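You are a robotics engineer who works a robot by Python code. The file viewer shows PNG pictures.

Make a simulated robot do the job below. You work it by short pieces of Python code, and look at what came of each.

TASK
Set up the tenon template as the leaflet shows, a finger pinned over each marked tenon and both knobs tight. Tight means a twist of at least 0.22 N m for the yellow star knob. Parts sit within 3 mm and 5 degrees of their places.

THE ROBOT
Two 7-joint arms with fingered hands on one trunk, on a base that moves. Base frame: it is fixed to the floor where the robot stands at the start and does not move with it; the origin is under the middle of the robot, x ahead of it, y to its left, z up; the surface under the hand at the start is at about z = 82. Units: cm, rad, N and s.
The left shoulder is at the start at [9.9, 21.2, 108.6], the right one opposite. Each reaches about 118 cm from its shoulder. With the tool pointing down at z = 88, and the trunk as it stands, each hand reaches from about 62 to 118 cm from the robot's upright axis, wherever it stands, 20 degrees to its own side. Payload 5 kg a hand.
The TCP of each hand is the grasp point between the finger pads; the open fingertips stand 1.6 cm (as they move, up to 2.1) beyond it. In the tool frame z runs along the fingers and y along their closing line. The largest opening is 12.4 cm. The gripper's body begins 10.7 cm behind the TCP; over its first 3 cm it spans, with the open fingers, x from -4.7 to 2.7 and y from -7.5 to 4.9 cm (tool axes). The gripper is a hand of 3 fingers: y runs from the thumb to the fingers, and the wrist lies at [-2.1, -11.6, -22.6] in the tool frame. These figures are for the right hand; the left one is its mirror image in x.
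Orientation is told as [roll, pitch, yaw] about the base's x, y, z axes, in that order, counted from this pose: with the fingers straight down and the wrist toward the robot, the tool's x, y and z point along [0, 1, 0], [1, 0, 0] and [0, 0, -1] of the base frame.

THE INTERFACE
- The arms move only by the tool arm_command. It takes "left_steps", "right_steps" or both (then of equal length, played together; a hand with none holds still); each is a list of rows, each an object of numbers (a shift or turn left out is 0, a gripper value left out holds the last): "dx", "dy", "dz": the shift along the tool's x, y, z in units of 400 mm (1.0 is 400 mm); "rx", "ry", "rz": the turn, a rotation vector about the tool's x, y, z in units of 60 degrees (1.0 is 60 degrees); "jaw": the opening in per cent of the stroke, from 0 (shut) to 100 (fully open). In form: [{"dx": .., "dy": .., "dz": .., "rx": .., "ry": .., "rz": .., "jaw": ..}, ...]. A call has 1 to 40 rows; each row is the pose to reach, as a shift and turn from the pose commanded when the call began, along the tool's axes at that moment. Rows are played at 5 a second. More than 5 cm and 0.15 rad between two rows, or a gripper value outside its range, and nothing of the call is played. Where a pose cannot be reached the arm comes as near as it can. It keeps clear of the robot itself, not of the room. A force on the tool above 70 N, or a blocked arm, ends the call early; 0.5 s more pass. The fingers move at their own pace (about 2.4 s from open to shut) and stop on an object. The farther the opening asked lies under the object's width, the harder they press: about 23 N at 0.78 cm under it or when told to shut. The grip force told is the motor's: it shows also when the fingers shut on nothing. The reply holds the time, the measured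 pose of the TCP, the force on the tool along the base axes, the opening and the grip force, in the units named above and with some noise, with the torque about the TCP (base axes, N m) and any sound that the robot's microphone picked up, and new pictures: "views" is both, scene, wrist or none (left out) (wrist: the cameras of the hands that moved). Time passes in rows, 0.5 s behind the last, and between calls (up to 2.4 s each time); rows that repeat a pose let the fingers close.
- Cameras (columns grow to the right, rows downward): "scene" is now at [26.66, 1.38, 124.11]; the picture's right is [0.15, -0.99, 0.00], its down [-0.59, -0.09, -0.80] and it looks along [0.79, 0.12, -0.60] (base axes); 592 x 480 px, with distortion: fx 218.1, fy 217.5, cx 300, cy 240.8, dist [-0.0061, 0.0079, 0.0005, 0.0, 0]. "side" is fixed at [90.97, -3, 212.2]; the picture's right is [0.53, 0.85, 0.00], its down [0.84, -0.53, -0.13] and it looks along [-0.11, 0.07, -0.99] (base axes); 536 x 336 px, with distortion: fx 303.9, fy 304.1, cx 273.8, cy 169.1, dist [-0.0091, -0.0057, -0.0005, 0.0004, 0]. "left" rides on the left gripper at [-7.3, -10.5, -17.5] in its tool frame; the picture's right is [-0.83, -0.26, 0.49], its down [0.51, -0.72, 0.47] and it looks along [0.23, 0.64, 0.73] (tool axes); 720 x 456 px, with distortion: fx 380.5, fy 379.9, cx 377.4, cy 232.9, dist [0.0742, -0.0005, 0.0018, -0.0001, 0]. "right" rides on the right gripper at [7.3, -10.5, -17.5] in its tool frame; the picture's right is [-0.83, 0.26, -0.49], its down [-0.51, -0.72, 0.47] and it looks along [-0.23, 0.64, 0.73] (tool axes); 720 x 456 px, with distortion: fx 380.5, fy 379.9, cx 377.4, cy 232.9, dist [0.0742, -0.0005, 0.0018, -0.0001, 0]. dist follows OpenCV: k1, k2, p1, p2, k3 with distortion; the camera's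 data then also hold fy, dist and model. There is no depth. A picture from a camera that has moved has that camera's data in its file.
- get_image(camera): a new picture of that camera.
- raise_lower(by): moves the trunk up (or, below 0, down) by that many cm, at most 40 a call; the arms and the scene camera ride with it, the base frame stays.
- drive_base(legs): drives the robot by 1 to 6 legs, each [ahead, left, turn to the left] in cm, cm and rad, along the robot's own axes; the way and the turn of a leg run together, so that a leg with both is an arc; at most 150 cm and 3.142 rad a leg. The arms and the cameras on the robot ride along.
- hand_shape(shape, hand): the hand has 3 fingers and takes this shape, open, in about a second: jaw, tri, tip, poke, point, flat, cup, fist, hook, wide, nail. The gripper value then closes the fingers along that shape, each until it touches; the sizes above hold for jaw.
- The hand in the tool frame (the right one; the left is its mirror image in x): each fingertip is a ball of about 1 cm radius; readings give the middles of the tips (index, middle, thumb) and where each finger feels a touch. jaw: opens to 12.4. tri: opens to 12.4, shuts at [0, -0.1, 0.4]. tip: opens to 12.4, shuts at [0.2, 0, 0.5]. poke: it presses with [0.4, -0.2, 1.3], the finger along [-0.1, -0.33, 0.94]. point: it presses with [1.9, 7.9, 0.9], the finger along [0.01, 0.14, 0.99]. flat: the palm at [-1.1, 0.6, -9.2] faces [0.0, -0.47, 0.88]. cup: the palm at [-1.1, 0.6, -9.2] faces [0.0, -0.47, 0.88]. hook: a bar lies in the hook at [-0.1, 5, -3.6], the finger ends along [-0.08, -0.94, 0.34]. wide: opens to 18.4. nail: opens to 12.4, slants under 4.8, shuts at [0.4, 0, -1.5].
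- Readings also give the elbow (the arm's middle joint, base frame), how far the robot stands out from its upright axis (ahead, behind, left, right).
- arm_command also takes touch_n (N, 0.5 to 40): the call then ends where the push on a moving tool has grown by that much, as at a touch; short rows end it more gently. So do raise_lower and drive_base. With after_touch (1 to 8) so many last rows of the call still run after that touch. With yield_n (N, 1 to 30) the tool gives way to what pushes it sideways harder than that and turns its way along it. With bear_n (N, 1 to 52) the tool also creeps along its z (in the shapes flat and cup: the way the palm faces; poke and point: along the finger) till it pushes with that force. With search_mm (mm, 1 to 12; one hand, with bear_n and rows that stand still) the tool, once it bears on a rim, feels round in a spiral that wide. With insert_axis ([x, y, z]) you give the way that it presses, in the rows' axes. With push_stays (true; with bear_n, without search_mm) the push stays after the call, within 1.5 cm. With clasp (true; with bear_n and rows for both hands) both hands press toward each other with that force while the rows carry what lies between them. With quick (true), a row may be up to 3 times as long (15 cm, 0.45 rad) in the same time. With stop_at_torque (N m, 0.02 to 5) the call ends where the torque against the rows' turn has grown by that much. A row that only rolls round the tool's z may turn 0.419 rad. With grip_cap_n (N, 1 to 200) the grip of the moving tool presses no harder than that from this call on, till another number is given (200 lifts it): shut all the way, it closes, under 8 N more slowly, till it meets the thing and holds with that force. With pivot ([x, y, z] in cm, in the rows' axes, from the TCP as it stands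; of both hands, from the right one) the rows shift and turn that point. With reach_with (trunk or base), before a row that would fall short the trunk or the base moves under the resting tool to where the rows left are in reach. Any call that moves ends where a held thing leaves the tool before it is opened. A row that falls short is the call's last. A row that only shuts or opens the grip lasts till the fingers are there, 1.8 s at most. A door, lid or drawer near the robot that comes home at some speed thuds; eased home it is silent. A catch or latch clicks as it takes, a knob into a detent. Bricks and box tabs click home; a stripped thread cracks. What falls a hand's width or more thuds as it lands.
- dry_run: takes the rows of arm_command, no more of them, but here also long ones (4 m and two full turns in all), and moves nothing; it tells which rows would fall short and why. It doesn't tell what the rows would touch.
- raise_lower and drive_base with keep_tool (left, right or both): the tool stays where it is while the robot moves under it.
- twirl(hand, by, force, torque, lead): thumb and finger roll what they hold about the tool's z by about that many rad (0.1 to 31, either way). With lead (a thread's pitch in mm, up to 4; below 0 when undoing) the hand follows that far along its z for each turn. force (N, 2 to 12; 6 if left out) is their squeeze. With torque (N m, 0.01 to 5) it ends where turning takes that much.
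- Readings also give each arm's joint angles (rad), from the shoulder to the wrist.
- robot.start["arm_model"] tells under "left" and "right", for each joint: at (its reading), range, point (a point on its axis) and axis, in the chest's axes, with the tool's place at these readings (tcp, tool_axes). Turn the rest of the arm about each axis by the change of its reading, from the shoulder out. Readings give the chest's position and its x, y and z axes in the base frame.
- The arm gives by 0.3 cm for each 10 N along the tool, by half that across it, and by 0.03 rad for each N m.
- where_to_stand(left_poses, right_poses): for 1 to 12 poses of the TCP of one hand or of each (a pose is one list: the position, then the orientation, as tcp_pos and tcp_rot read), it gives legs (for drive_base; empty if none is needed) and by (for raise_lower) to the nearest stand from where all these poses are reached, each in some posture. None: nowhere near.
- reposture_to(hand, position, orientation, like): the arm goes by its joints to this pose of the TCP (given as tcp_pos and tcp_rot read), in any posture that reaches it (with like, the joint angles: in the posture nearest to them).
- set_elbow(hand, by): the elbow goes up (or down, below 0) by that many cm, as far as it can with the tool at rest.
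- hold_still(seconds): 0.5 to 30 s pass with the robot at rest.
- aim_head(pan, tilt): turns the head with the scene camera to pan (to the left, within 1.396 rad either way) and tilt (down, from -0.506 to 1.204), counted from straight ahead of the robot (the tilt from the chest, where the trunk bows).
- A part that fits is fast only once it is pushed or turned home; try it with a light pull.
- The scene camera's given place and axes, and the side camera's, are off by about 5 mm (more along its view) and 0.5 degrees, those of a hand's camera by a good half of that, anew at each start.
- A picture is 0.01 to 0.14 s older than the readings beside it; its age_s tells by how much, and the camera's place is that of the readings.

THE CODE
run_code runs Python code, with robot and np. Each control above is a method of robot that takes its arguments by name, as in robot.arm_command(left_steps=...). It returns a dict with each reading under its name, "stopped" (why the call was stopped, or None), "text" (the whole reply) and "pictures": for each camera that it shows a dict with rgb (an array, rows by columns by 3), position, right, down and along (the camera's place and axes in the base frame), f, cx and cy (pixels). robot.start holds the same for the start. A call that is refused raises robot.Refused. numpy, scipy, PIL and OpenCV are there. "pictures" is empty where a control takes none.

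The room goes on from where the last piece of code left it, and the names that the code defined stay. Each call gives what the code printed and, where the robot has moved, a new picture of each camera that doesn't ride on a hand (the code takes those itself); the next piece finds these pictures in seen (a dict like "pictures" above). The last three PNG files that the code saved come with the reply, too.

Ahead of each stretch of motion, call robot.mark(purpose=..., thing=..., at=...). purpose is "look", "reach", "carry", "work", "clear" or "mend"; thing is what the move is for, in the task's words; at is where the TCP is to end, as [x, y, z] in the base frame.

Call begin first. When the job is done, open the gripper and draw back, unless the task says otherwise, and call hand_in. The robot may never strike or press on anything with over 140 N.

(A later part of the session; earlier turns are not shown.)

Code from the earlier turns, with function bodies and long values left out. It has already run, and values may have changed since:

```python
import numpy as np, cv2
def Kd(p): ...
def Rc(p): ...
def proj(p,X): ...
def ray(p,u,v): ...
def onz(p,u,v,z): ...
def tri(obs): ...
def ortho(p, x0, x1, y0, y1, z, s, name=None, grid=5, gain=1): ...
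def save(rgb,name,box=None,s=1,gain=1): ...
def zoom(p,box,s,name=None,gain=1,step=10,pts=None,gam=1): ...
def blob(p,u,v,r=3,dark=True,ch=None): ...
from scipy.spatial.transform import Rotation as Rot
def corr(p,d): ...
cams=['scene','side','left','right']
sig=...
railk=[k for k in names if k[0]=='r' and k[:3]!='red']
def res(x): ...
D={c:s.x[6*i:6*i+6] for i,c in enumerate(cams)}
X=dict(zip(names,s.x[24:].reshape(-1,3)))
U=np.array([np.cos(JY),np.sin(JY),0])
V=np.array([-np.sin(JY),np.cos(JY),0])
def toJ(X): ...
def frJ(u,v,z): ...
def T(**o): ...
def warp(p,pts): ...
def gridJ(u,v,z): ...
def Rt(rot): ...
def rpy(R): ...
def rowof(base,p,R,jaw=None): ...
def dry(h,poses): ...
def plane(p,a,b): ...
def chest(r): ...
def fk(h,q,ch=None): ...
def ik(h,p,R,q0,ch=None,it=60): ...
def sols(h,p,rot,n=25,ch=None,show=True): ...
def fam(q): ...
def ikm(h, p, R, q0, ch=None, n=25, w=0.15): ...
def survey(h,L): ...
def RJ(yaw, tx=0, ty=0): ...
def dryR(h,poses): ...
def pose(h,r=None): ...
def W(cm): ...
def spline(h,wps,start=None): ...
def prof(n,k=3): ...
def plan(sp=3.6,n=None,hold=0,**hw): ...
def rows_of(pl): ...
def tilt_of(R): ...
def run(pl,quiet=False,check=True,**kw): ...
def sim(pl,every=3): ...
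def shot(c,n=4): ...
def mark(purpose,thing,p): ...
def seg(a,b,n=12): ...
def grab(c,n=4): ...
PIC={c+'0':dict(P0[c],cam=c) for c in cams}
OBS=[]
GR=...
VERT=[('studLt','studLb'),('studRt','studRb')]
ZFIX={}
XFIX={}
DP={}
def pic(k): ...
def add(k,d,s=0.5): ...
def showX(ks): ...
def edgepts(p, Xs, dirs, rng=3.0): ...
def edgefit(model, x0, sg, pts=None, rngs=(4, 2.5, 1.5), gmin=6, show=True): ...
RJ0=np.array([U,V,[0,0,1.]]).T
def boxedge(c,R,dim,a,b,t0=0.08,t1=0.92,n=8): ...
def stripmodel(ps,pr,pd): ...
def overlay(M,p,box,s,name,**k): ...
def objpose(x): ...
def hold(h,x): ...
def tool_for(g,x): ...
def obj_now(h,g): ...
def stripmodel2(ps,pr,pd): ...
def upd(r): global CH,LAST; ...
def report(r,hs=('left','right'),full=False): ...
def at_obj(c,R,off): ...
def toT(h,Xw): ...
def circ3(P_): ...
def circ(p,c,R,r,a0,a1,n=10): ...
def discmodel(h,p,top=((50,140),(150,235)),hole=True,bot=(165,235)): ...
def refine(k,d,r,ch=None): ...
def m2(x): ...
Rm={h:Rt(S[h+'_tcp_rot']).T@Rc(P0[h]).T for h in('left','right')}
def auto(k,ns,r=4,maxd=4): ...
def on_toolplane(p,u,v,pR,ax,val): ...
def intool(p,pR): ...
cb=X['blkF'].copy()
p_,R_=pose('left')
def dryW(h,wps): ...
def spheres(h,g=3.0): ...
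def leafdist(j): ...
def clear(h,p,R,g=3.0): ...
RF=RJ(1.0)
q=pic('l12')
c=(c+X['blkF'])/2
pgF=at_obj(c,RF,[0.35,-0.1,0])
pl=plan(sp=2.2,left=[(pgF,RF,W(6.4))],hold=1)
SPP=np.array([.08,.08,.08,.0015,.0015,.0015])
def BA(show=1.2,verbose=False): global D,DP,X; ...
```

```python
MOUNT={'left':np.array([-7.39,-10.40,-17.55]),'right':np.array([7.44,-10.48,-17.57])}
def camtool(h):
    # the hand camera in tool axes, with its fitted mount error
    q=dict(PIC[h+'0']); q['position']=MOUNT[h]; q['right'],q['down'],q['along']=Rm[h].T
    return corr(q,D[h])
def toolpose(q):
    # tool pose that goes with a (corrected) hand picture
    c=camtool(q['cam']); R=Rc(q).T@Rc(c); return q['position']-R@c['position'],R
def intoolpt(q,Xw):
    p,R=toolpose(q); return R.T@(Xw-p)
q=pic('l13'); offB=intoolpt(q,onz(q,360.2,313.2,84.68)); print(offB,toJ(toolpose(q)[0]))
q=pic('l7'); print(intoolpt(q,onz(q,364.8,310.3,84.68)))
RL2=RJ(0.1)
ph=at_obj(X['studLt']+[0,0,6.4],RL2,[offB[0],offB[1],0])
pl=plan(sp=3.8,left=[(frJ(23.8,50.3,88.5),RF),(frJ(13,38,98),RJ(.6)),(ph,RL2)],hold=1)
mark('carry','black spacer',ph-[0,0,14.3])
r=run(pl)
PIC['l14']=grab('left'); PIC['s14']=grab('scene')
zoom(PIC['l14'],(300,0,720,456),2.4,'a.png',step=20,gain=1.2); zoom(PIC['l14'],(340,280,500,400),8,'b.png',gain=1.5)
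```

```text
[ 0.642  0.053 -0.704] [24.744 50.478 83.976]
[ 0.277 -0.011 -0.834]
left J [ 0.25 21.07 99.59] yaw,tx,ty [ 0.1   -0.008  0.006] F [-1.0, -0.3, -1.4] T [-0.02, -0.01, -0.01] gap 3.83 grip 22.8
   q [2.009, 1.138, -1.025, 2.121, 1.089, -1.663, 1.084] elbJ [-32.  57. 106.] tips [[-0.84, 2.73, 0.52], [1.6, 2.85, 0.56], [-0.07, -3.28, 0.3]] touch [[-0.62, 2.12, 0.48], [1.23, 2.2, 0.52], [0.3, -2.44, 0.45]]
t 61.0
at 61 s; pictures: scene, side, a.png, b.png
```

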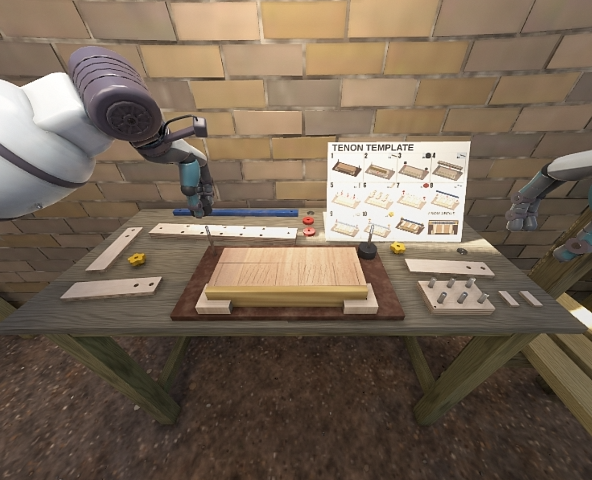

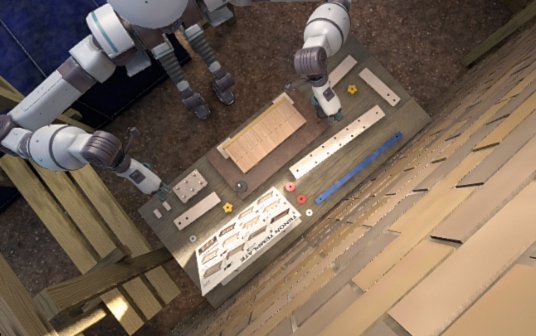

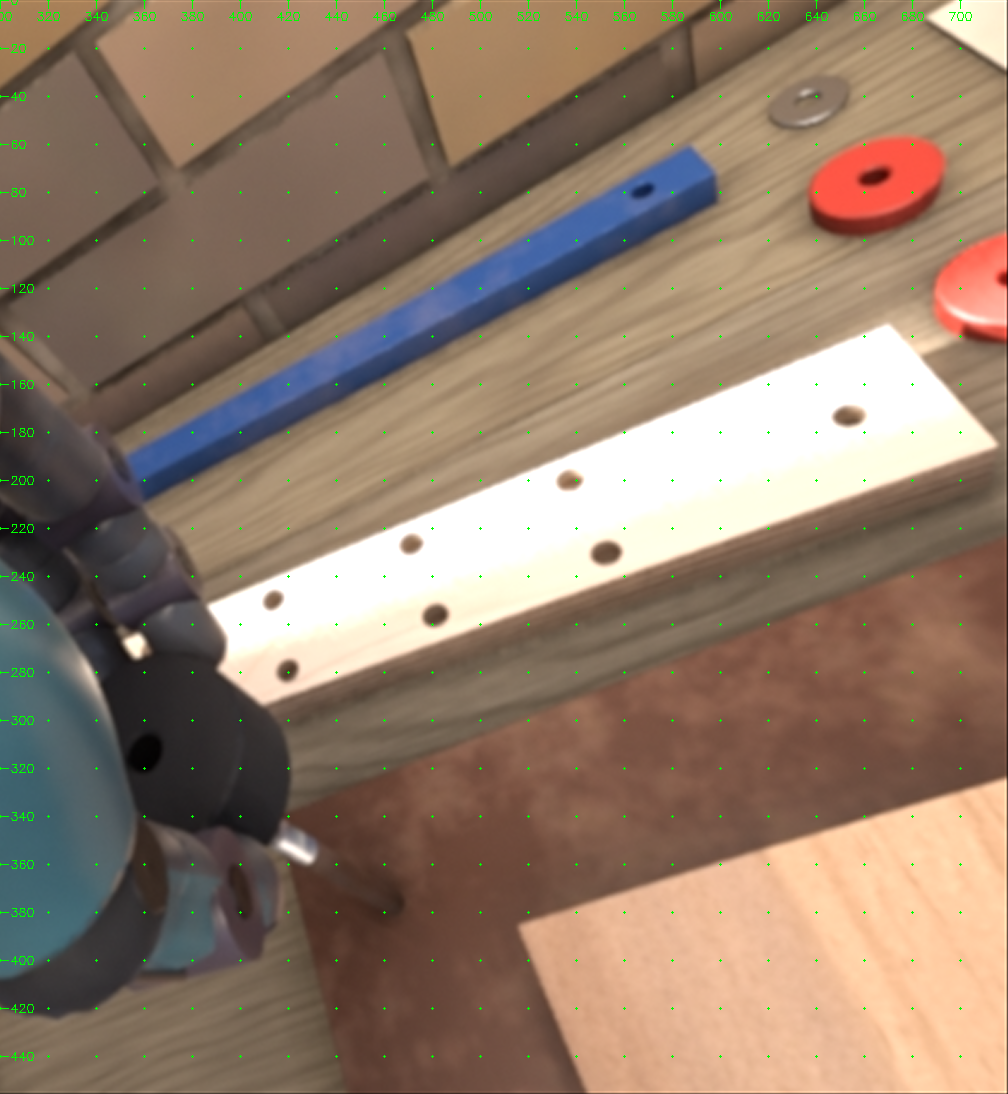

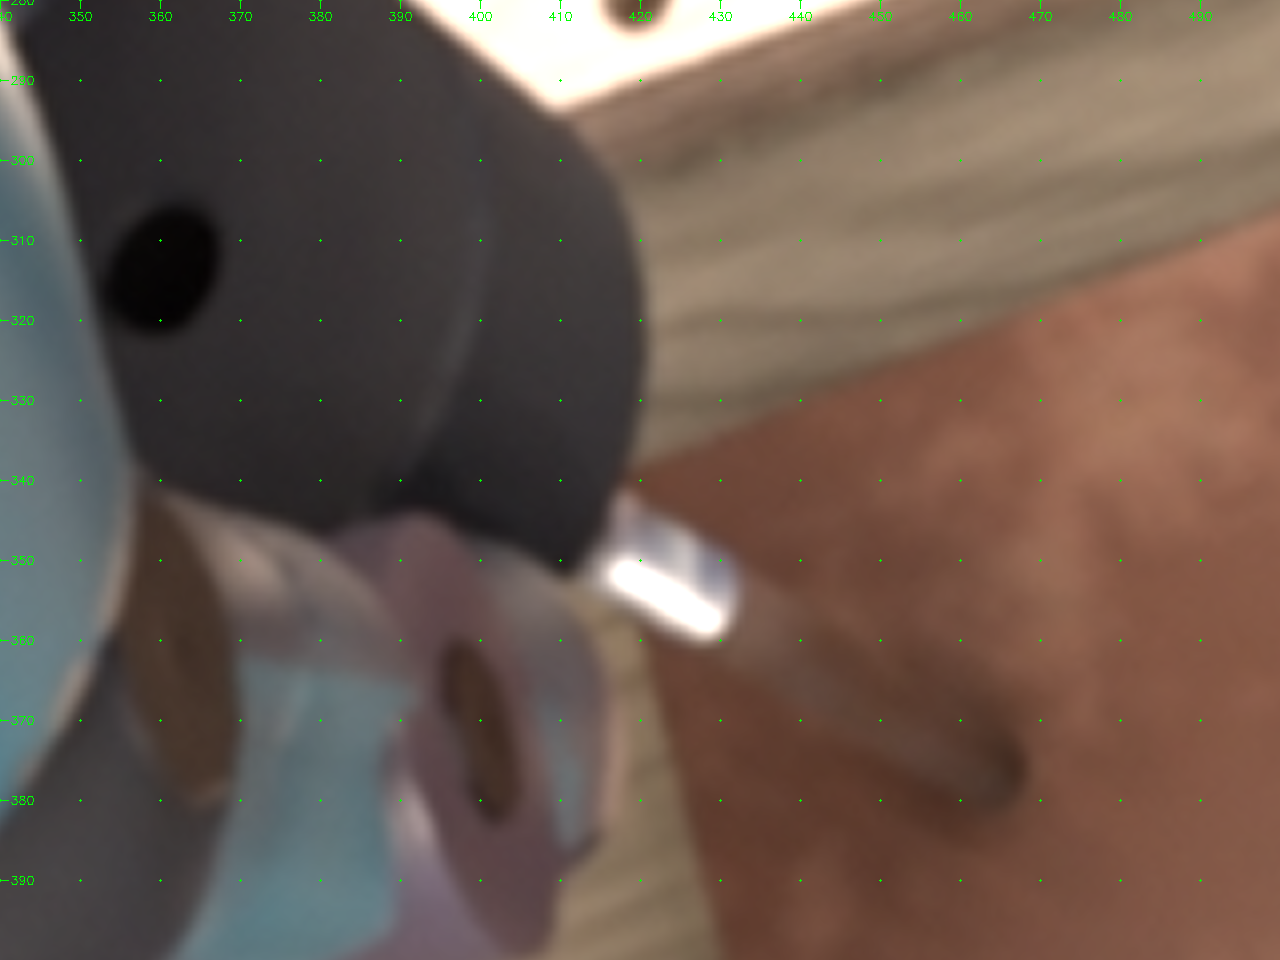

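```python
add('l14',{'railR':(653.6,173),'r5f':(537,200),'r5n':(552.6,230.3),'r4f':(471.3,226.6),'r4n':(481.4,256.2),'r3f':(413.8,250),'r3n':(419.8,279),'blueR':(567.8,79.2),'redF':(664.4,73.2),'washF':(636.8,41.5),'wpFL':(515.7,386),'studLb':(463,376.5),'studLt':(414.5,345.5)},0.55)
BA()
showX(['studLt','studRt'])
def discfit(h,q,x0,sg,**k):
    c=dict(camtool(h),rgb=q['rgb'])
    def m(x):
        R=Rot.from_rotvec([x[3],x[4],0]).as_matrix(); o=[]
        for a in k.get('top',((70,140),(150,235))): o.append(circ(c,x[:3],R,x[5],*np.radians(a),8))
        o.append(circ(c,x[:3],R,x[6],0,2*np.pi*11/12,12))
        if k.get('bot',1): o.append(circ(c,x[:3]+R[:,2]*x[7],R,x[5],*np.radians(k.get('bot',(165,235))),8))
        return o
    x=edgefit(m,x0,sg,gmin=2)
    if k.get('name'): overlay(m(x),c,(300,240,460,380),7,k['name'],gain=k.get('gain',1.6))
    return x
xa=discfit('left',pic('l7'),np.r_[0.28,0,-0.8,0,0,2.47,.45,2.35],[.2,.2,.05,.005,.005,.05,.03,.1]); print(xa)
xb=discfit('left',pic('l14'),np.r_[offB,0,0,xa[5:]],[.2,.2,.1,.005,.005,.005,.01,.02],name='a.png'); print(xb)
for k,x,s in[('l9',xa,'studRt'),('l14',xb,'studLt')]:
    p_,R_=toolpose(pic(k)); print(k,'hole',toJ(p_+R_@(x[:3]+[0,0,2.5])),'stud',toJ(X[s]))
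```

```text
scene [ 0.42  -0.189  0.249] [-1.5 -3.9 10.1]
side [ 0.221  0.029 -0.468] [-0.3 -1.  -1.9]
left [-0.128  0.089  0.375] [-2.4 -3.7  2.5]
right [ 0.085  0.074 -0.103] [2.4 1.5 4.2]
right0 rms 0.30 [-0.03 -0.03  0.02] [ 0.3 -0.4  0.3] [('stripNb', [-1.1, 0.6])]
studLt [ 0.28 21.65 93.53]
studRt [  0.4  -21.26  93.53]
res [('le', 0.03), ('le', -0.07), ('le', -0.12), ('le', -0.07)]
[ 0.259 -0.003 -0.8    0.002  0.     2.478  0.448  2.335]
res [('le', -0.29), ('le', -0.21), ('le', -0.19), ('le', -0.04)]
[ 0.641  0.037 -0.717  0.006 -0.001  2.478  0.444  2.338]
l9 hole [  0.469 -21.131  98.051] stud [  0.396 -21.261  93.532]
l14 hole [ 0.265 21.573 97.774] stud [ 0.278 21.649 93.532]
at 61 s; pictures: a.png
```

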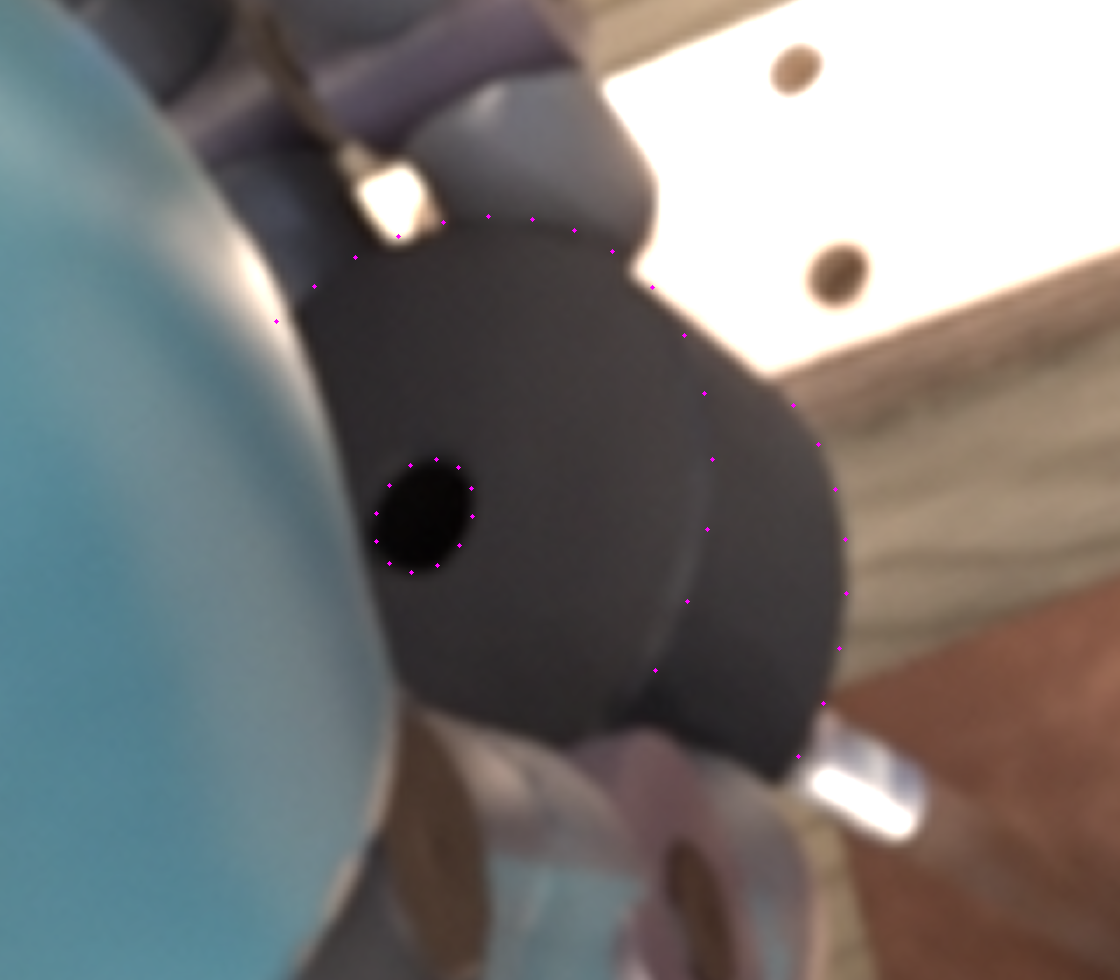

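```python
p_,R_=pose('left'); tg=p_+0.01*U+0.08*V; tg2=tg.copy(); tg2[2]=85.55
pl=plan(sp=1.6,left=[(tg+[0,0,-2],R_),(tg2,R_)],hold=2)
r=run(pl,touch_n=5)
PIC['l15']=grab('left'); zoom(PIC['l15'],(280,200,560,420),4,'a.png',step=20,gain=1.5)
```

```text
STOPPED: stopped in row 7 (left hand): the force on the tool changed by as much as was asked; the commanded pose now lies on the row's line, as far along as the tool got
left J [ 0.29 20.98 93.14] yaw,tx,ty [ 0.1   -0.006  0.006] F [-2.2, 0.3, -1.9] T [-0.02, 0.04, 0.02] gap 3.84 grip 23.2
   q [1.922, 1.168, -1.073, 2.152, 1.007, -1.571, 1.122] elbJ [-34.  58. 104.] tips [[-0.84, 2.73, 0.52], [1.6, 2.85, 0.56], [0.09, -3.33, 0.27]] touch [[-0.6, 2.19, 0.48], [1.35, 2.16, 0.34], [0.29, -2.56, 0.41]]
t 64.6
at 65 s; pictures: scene, side, a.png
```

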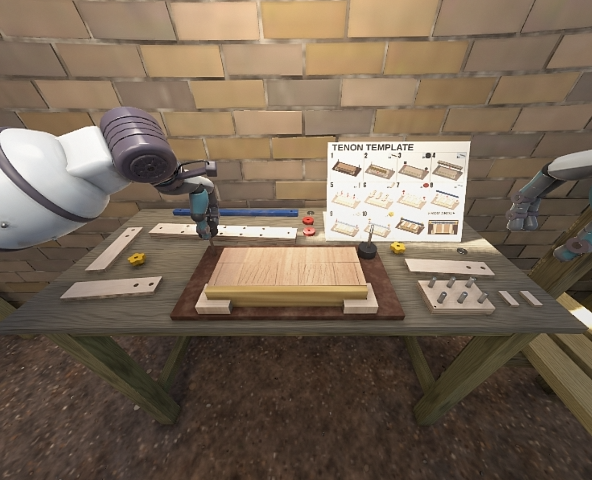

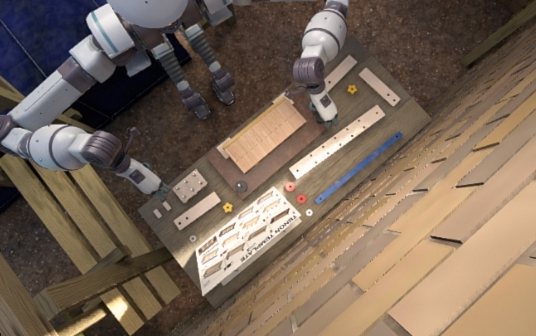

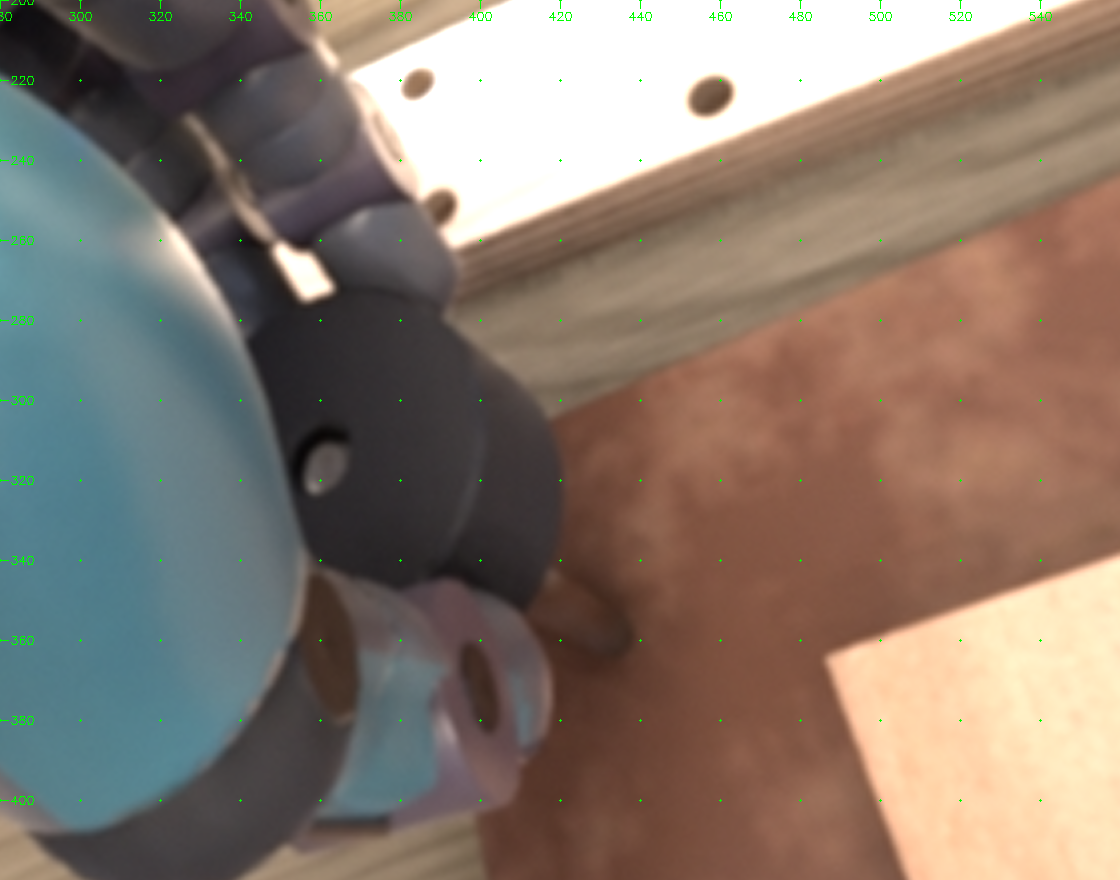

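```python
p_,R_=pose('left'); tg=p_-0.09*U; tg2=tg.copy(); tg2[2]=85.6
pl=plan(sp=1.6,left=[(tg+[0,0,-0.7],R_),(tg2,R_)],hold=2)
r=run(pl,touch_n=8)
zoom(grab('scene'),(170,200,260,280),8,'a.png',gain=1.3)
```

```text
left J [ 0.29 20.98 85.8 ] yaw,tx,ty [ 0.1   -0.008  0.006] F [0.48, -0.01, 1.6] T [-0.02, 0.01, 0.0] gap 3.84 grip 23.4
   q [1.796, 1.185, -1.11, 2.168, 0.892, -1.47, 1.168] elbJ [-35.  59. 102.] tips [[-0.84, 2.73, 0.52], [1.6, 2.85, 0.56], [0.03, -3.11, 0.24]] touch [[-0.67, 2.18, 0.49], [1.27, 2.19, 0.39], [0.31, -2.47, 0.46]]
t 68.4
at 68 s; pictures: scene, side, a.png
```

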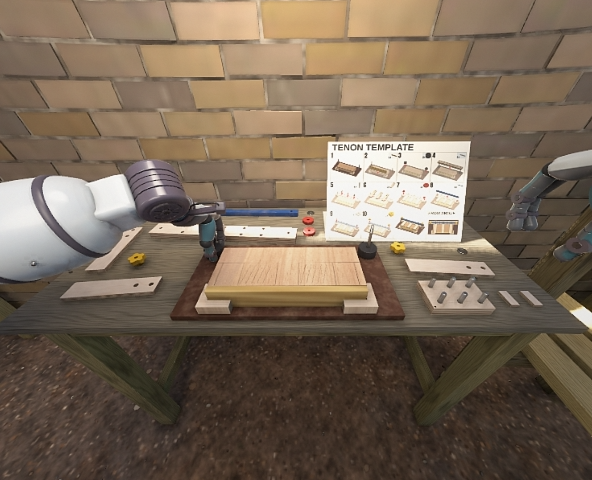

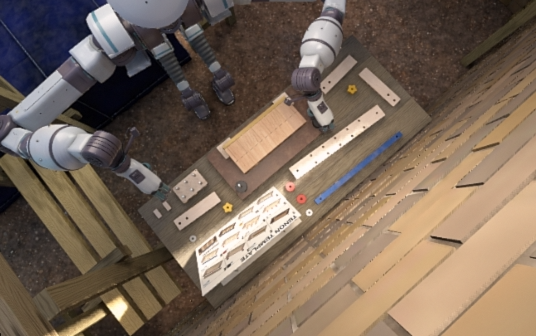

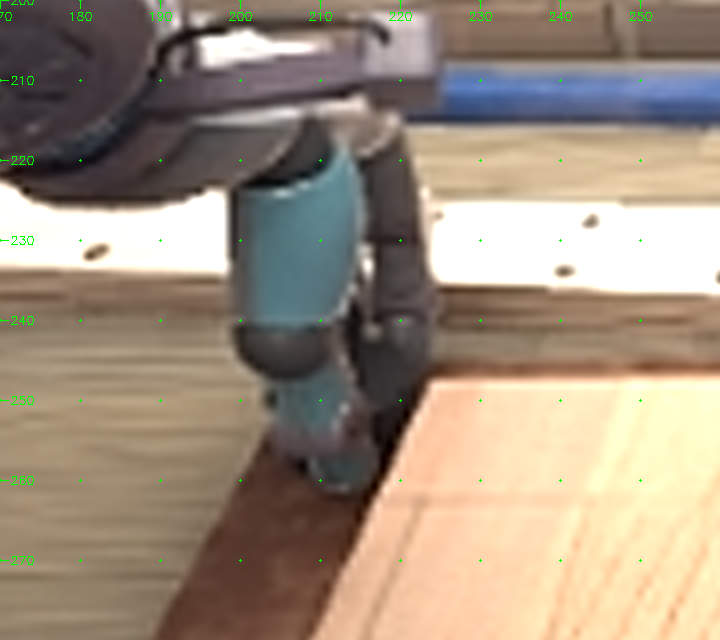

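```python
a=X['railL']-X['railR']; RY=np.arctan2(-(a@U),a@V); Lr=np.linalg.norm(a); print(RY,Lr,np.linalg.norm(X['studLt']-X['studRt']))
Rr=RJ0@Rot.from_rotvec([0,0,RY]).as_matrix(); cr=(X['railL']+X['railR'])/2
RH={k:Rr.T@(X[k]-cr) for k in railk}
for k in RH: print(k,np.round(RH[k],2))
q=pic('l14')
for uv in[(670.5,134.5),(715,185.5),(410,293.5),(390,250.5)]: print(np.round(Rr.T@(onz(q,*uv,84.44)-cr),2))
RR=RJ(RY)
gl=at_obj(X['railL'],RR,[-0.1,-0.05,-0.34]); gr=at_obj(X['railR'],RR,[0.1,-0.2,-0.34])
p_,R_=pose('left')
mark('clear','black spacer',p_+[0,0,11])
run({'left':[(p_,R_,W(6.2))]},quiet=True)
p_,R_=pose('left')
pl=plan(sp=3.8,left=[(p_+[0,0,5],R_),(p_+[0,0,10.5],R_),(frJ(5,30,98),RJ(0),W(7)),(gl+[0,0,6],RR,W(7.2))],right=[(frJ(-6,-18,102),RJ(0)),(frJ(4,-3,98),RR),(gr+[0,0,6],RR,W(6.8))],hold=1)
sim(pl,4)
print([clear('right',p,R,4.3)[3][0] for p,R,j in pl['right'][::3]])
```

```text
-0.07504491557309115 42.96765011982857 42.9102079069122
railL [-0.   21.48 -0.  ]
r1f [ 1.78 12.96  0.  ]
r1n [-1.79 12.97  0.  ]
r2n [-1.81  6.45  0.01]
r3f [ 1.79 -0.03  0.  ]
r3n [-1.79 -0.08  0.  ]
r4f [ 1.8  -6.52 -0.  ]
r4n [-1.79 -6.55  0.  ]
r5f [  1.82 -12.97  -0.01]
r5n [ -1.8  -13.03   0.01]
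railR [ -0.   -21.48   0.  ]
[  2.95 -24.03  -0.02]
[ -2.86 -23.94  -0.02]
[-2.91  1.28 -0.02]
[ 2.94  2.7  -0.02]
left 0 [ 0. 21. 86.] e0.000 [ 1.83  1.19 -1.14  2.17  0.9  -1.47  1.17] elb [-35.  59. 102.] wr [-12.  22. 109.]
left 4 [ 0. 21. 95.] e0.000 [ 1.95  1.17 -1.07  2.15  1.03 -1.59  1.12] elb [-34.  58. 105.] wr [-12.  22. 117.]
left 8 [ 4. 28. 98.] e0.000 [ 1.97  1.25 -1.03  2.    1.15 -1.47  0.84] elb [-37.  60. 106.] wr [ -7.  30. 120.]
left 12 [ 9. 37. 96.] e0.000 [ 1.93  1.3  -1.03  1.79  1.22 -1.31  0.57] elb [-39.  62. 106.] wr [ -2.  40. 119.]
left 16 [13. 43. 91.] e0.000 [ 1.87  1.3  -1.05  1.62  1.26 -1.17  0.39] elb [-39.  62. 105.] wr [  2.  46. 114.]
left 19 [14. 44. 90.] e0.000 [ 1.86  1.3  -1.06  1.6   1.26 -1.15  0.37] elb [-39.  62. 105.] wr [  2.  47. 113.]
right 0 [-18. -41. 103.] e0.000 [ 2.27  1.37 -1.21  2.25  1.41 -1.42  0.75] elb [-61. -70. 111.] wr [-29. -43. 126.]
right 4 [-13. -30. 103.] e0.000 [ 2.29  1.09 -1.24  2.23  1.31 -1.51  0.98] elb [-48. -67. 112.] wr [-24. -32. 125.]
right 8 [ -6. -17. 102.] e0.000 [ 2.3   0.77 -1.31  2.09  1.2  -1.56  1.15] elb [-35. -58. 113.] wr [-17. -20. 125.]
right 12 [ 2. -5. 99.] e0.000 [ 2.3   0.46 -1.4   1.86  1.09 -1.58  1.28] elb [-26. -47. 113.] wr [-10.  -7. 122.]
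right 16 [10.  1. 92.] e0.000 [ 2.22  0.29 -1.48  1.62  0.98 -1.46  1.26] elb [-22. -40. 110.] wr [ -2.  -0. 114.]
right 19 [11.  1. 90.] e0.000 [ 2.21  0.28 -1.49  1.58  0.96 -1.44  1.25] elb [-22. -39. 109.] wr [ -1.  -0. 113.]
[(27.6, 'itip'), (24.6, 'mtip'), (20.3, 'itip'), (15.4, 'itip'), (10.2, 'mtip'), (7.9, 'mpip'), (8.5, 'mpip')]
at 70 s; pictures: scene, side
```

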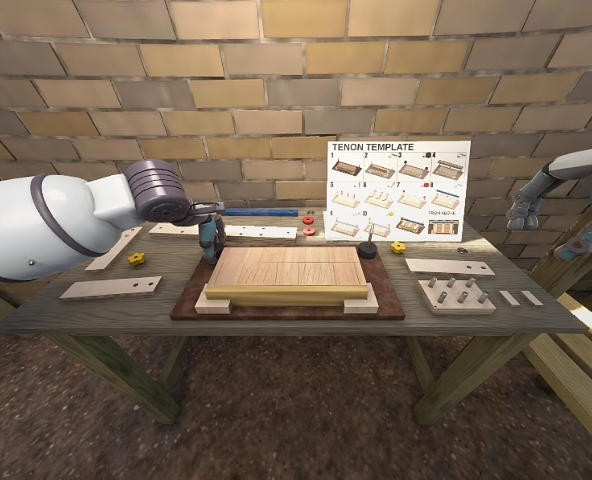

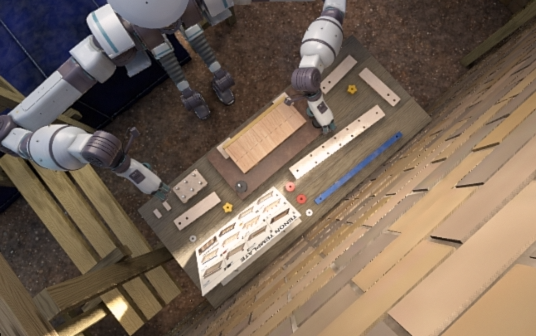

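```python
mark('reach','rail',gl)
r=run(pl)
PIC['l16']=grab('left'); PIC['r16']=grab('right')
zoom(PIC['l16'],(0,0,720,456),2,'a.png',step=20,gain=1.0); zoom(PIC['r16'],(0,0,720,456),2,'b.png',step=20,gain=1.0)
```

```text
left J [13.41 44.08 89.99] yaw,tx,ty [-0.069  0.003 -0.002] F [-0.2, -0.6, 0.5] T [0.0, 0.0, 0.01] gap 7.03 grip 0.1
   q [1.852, 1.295, -1.056, 1.602, 1.258, -1.147, 0.379] elbJ [-39.  61. 105.] tips [[-0.83, 4.57, 0.44], [1.65, 4.51, 0.48], [-0.06, -4.51, 0.36]] touch None
right J [10.43  1.   90.29] yaw,tx,ty [-0.072 -0.001  0.001] F [0.1, 0.0, 0.3] T [-0.04, -0.01, 0.02] gap 6.61 grip 0.1
   q [2.192, 0.279, -1.473, 1.588, 0.953, -1.45, 1.248] elbJ [-22. -39. 109.] tips [[0.89, 4.35, 0.54], [-1.44, 4.35, 0.42], [-0.05, -4.38, 0.33]] touch None
t 74.1
at 74 s; pictures: scene, side, a.png, b.png
```

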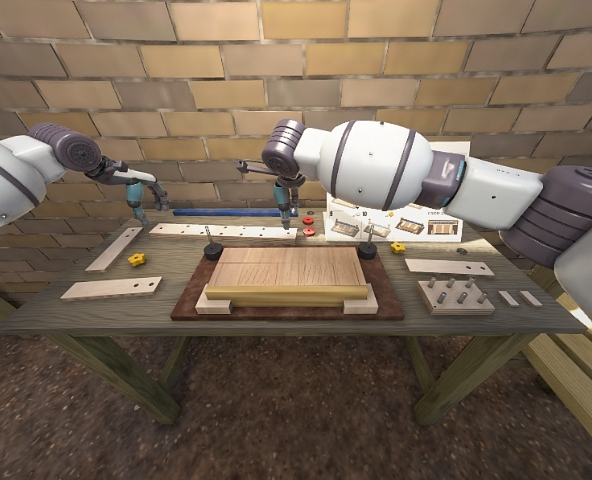

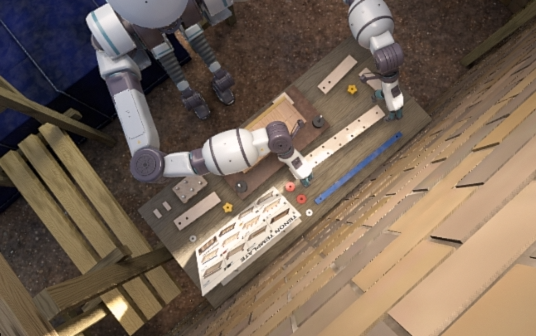

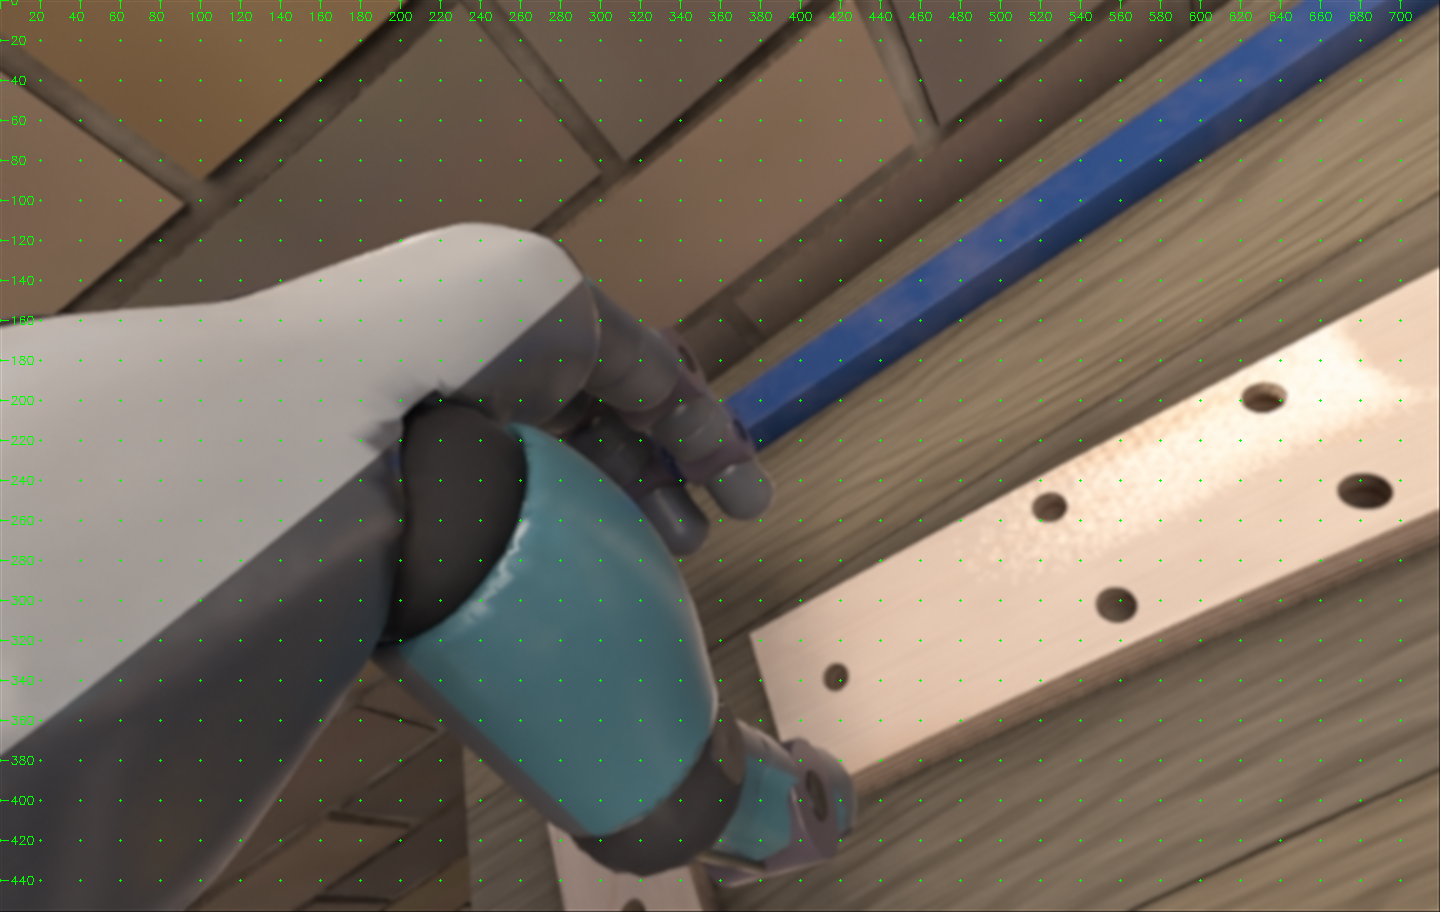

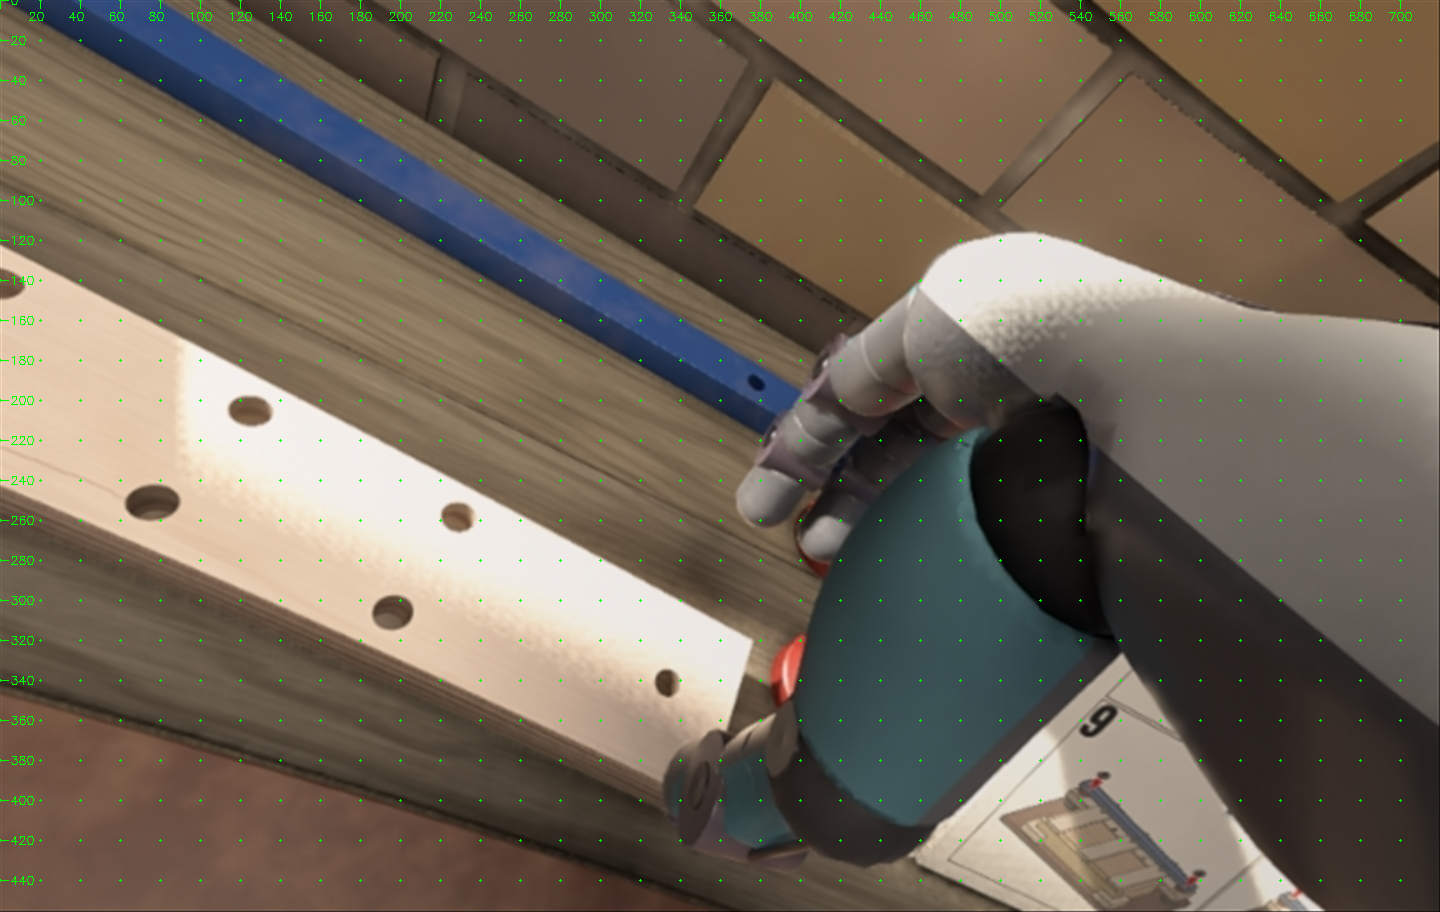

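```python
def holefit(q,c,r0=0.55,rs=0.05,rngs=(5,3,2),gmin=4):
    m=lambda x:[circ(q,np.array([x[0],x[1],c[2]]),np.eye(3),x[2],0,2*np.pi*15/16,16)]
    x=edgefit(m,[c[0],c[1],r0],[.5,.5,rs],rngs=rngs,show=False,gmin=gmin)
    return np.array([x[0],x[1],c[2]]),x[2]
X['r2f']=cr+Rr@np.array([1.8,6.48,0]); railk.append('r2f')
for k,ns in[('l16',['railL','r1f','r1n','r2f','r2n']),('r16',['railR','r5f','r5n','r4f','r4n'])]:
    q=pic(k); o={}
    for n_ in ns:
        c,r_=holefit(q,X[n_],0.45 if n_[1]=='a' else 0.55,0.1); o[n_]=tuple(proj(q,c)); print(k,n_,np.round(toJ(c)-toJ(X[n_]),2),round(r_,3))
    add(k,o,0.3)
add('r16',{'blueR':(378,191.2)},0.5); add('side0',{'r2f':(351.6,135.4)},0.3)
BA()
showX(['studLt','studRt','railL','railR'])
for k,n_ in[('l16','railL'),('r16','railR')]:
    print(k,toJ(toolpose(pic(k))[0]),tilt_of(toolpose(pic(k))[1]),intoolpt(pic(k),X[n_]))
q=pic('r16'); print('base edge',toJ(onz(q,280,420,83.75)))
zoom(PIC['r16'],(50,220,230,330),8,'a.png',gain=1.1)
```

```text
l16 railL [-0.11 -0.03  0.  ] 0.434
l16 r1f [-0.07  0.02  0.  ] 0.505
l16 r1n [-0.09  0.01  0.  ] 0.51
l16 r2f [-0.08  0.01  0.  ] 0.509
l16 r2n [-0.07  0.04  0.  ] 0.51
r16 railR [-0.07  0.13  0.  ] 0.436
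r16 r5f [-0.09  0.13  0.  ] 0.496
r16 r5n [-0.07  0.16  0.  ] 0.52
r16 r4f [-0.06  0.15  0.  ] 0.512
r16 r4n [-0.06  0.19  0.  ] 0.523
scene [ 0.433 -0.162  0.262] [-1.4 -4.2  9.7]
side [ 0.261  0.023 -0.458] [-0.4 -1.2 -2.5]
left [-0.139  0.09   0.391] [-2.8 -3.7  2.1]
right [ 0.108  0.113 -0.047] [3.4 1.  3.8]
right0 rms 0.30 [-0.04 -0.03  0.01] [ 0.3 -0.5  0.5] [('stripNb', [-1.0, 0.7])]
studLt [ 0.28 21.66 93.51]
studRt [  0.42 -21.26  93.5 ]
railL [13.52 44.13 84.44]
railR [10.35  1.3  84.44]
l16 [13.398 44.086 89.918] [-0.069  0.002 -0.003] [0.073 0.129 5.479]
r16 [10.429  1.067 90.277] [-0.075  0.001 -0.001] [ 0.234 -0.089  5.837]
base edge [ 5.192  2.845 83.75 ]
at 74 s; pictures: a.png
```

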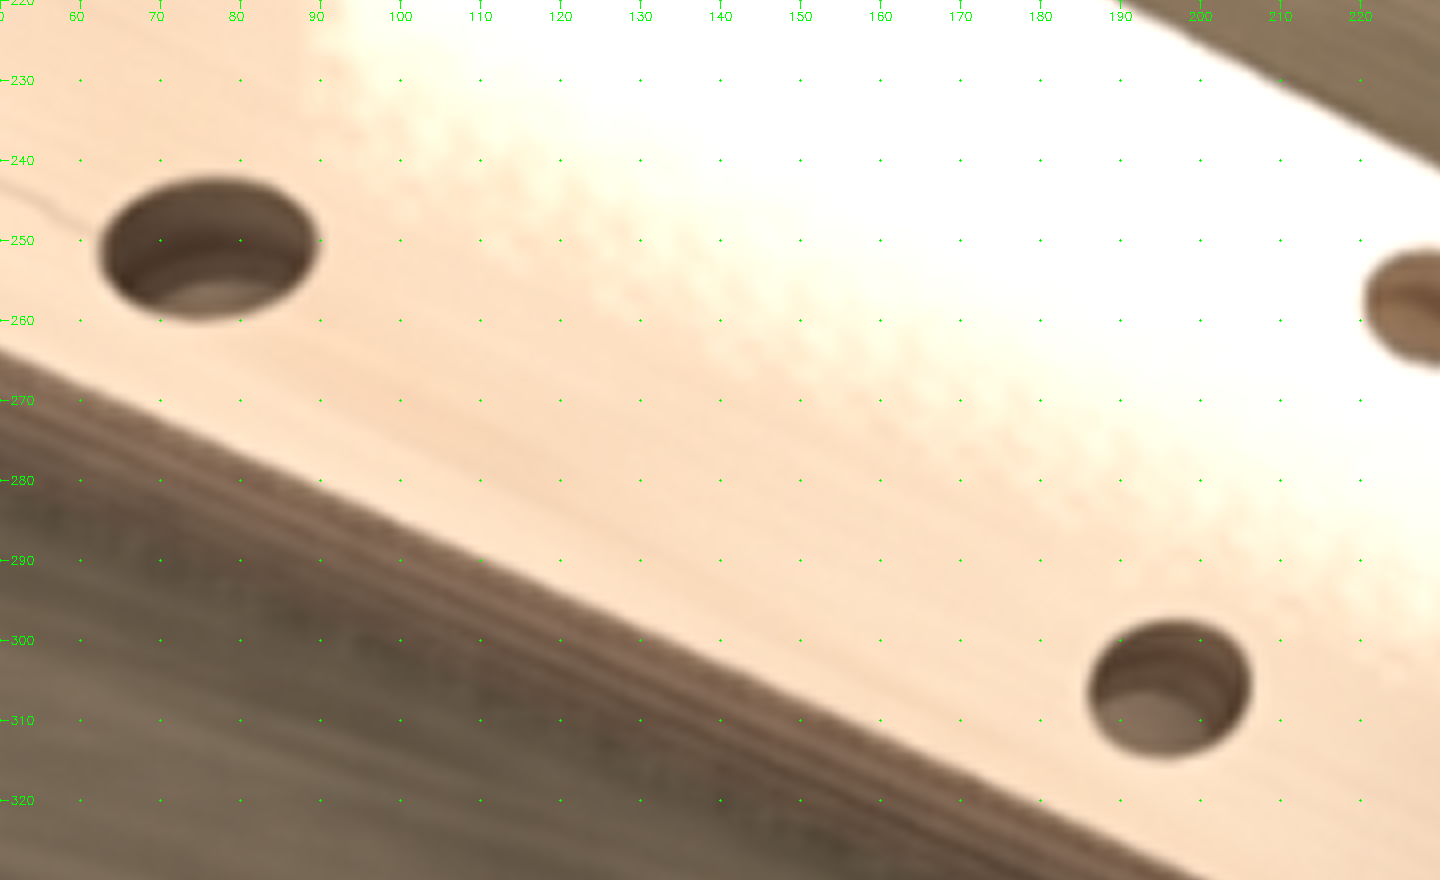

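```python
def shift_to(h,q,Xw,off,R=None):
    # target for the measured pose, such that Xw comes to lie at off in the tool (by the picture q)
    pc,Rc_=toolpose(q); p,Rm_=pose(h); Rn=Rc_ if R is None else R
    return p+(Xw-Rn@np.array(off)-pc),Rn@Rc_.T@Rm_
tl=shift_to('left',pic('l16'),X['railL'],[-0.1,0,-0.34],RR); tr=shift_to('right',pic('r16'),X['railR'],[0.1,-0.15,-0.34],RR)
pl=plan(sp=1.6,left=[tl+(W(6.9),)],right=[tr+(W(6.7),)],hold=1)
pl['left']+=[tl+(0.,)]; pl['right']+=[tr+(0.,)]
r=run(pl,touch_n=6)
PIC['l17']=grab('left'); PIC['r17']=grab('right')
zoom(PIC['l17'],(280,100,720,420),3,'a.png',step=20,gain=1.0); zoom(PIC['r17'],(0,100,480,420),3,'b.png',step=20,gain=1.0)
```

```text
left J [13.61 44.45 84.29] yaw,tx,ty [-0.078  0.003 -0.003] F [-0.18, -0.06, -0.36] T [-0.03, -0.05, 0.04] gap 5.03 grip 22.9
   q [1.768, 1.299, -1.07, 1.597, 1.236, -1.049, 0.384] elbJ [-40.  62. 104.] tips [[-0.89, 3.36, 0.52], [1.37, 3.52, 0.44], [0.05, -3.77, 0.46]] touch [[-0.9, 2.68, 0.5], [1.51, 2.73, 0.46], [0.02, -3.08, 0.27]]
right J [10.48  1.14 83.94] yaw,tx,ty [-0.072 -0.001  0.003] F [0.06, 0.15, -0.01] T [-0.04, 0.04, 0.03] gap 5.04 grip 23.0
   q [2.128, 0.278, -1.517, 1.587, 0.885, -1.398, 1.279] elbJ [-22. -39. 106.] tips [[0.73, 3.29, 0.52], [-1.53, 3.24, 0.45], [-0.01, -3.96, 0.39]] touch [[0.75, 2.62, 0.45], [-1.51, 2.56, 0.48], [-0.01, -3.24, 0.46]]
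t 78.8
at 79 s; pictures: scene, side, a.png, b.png
```

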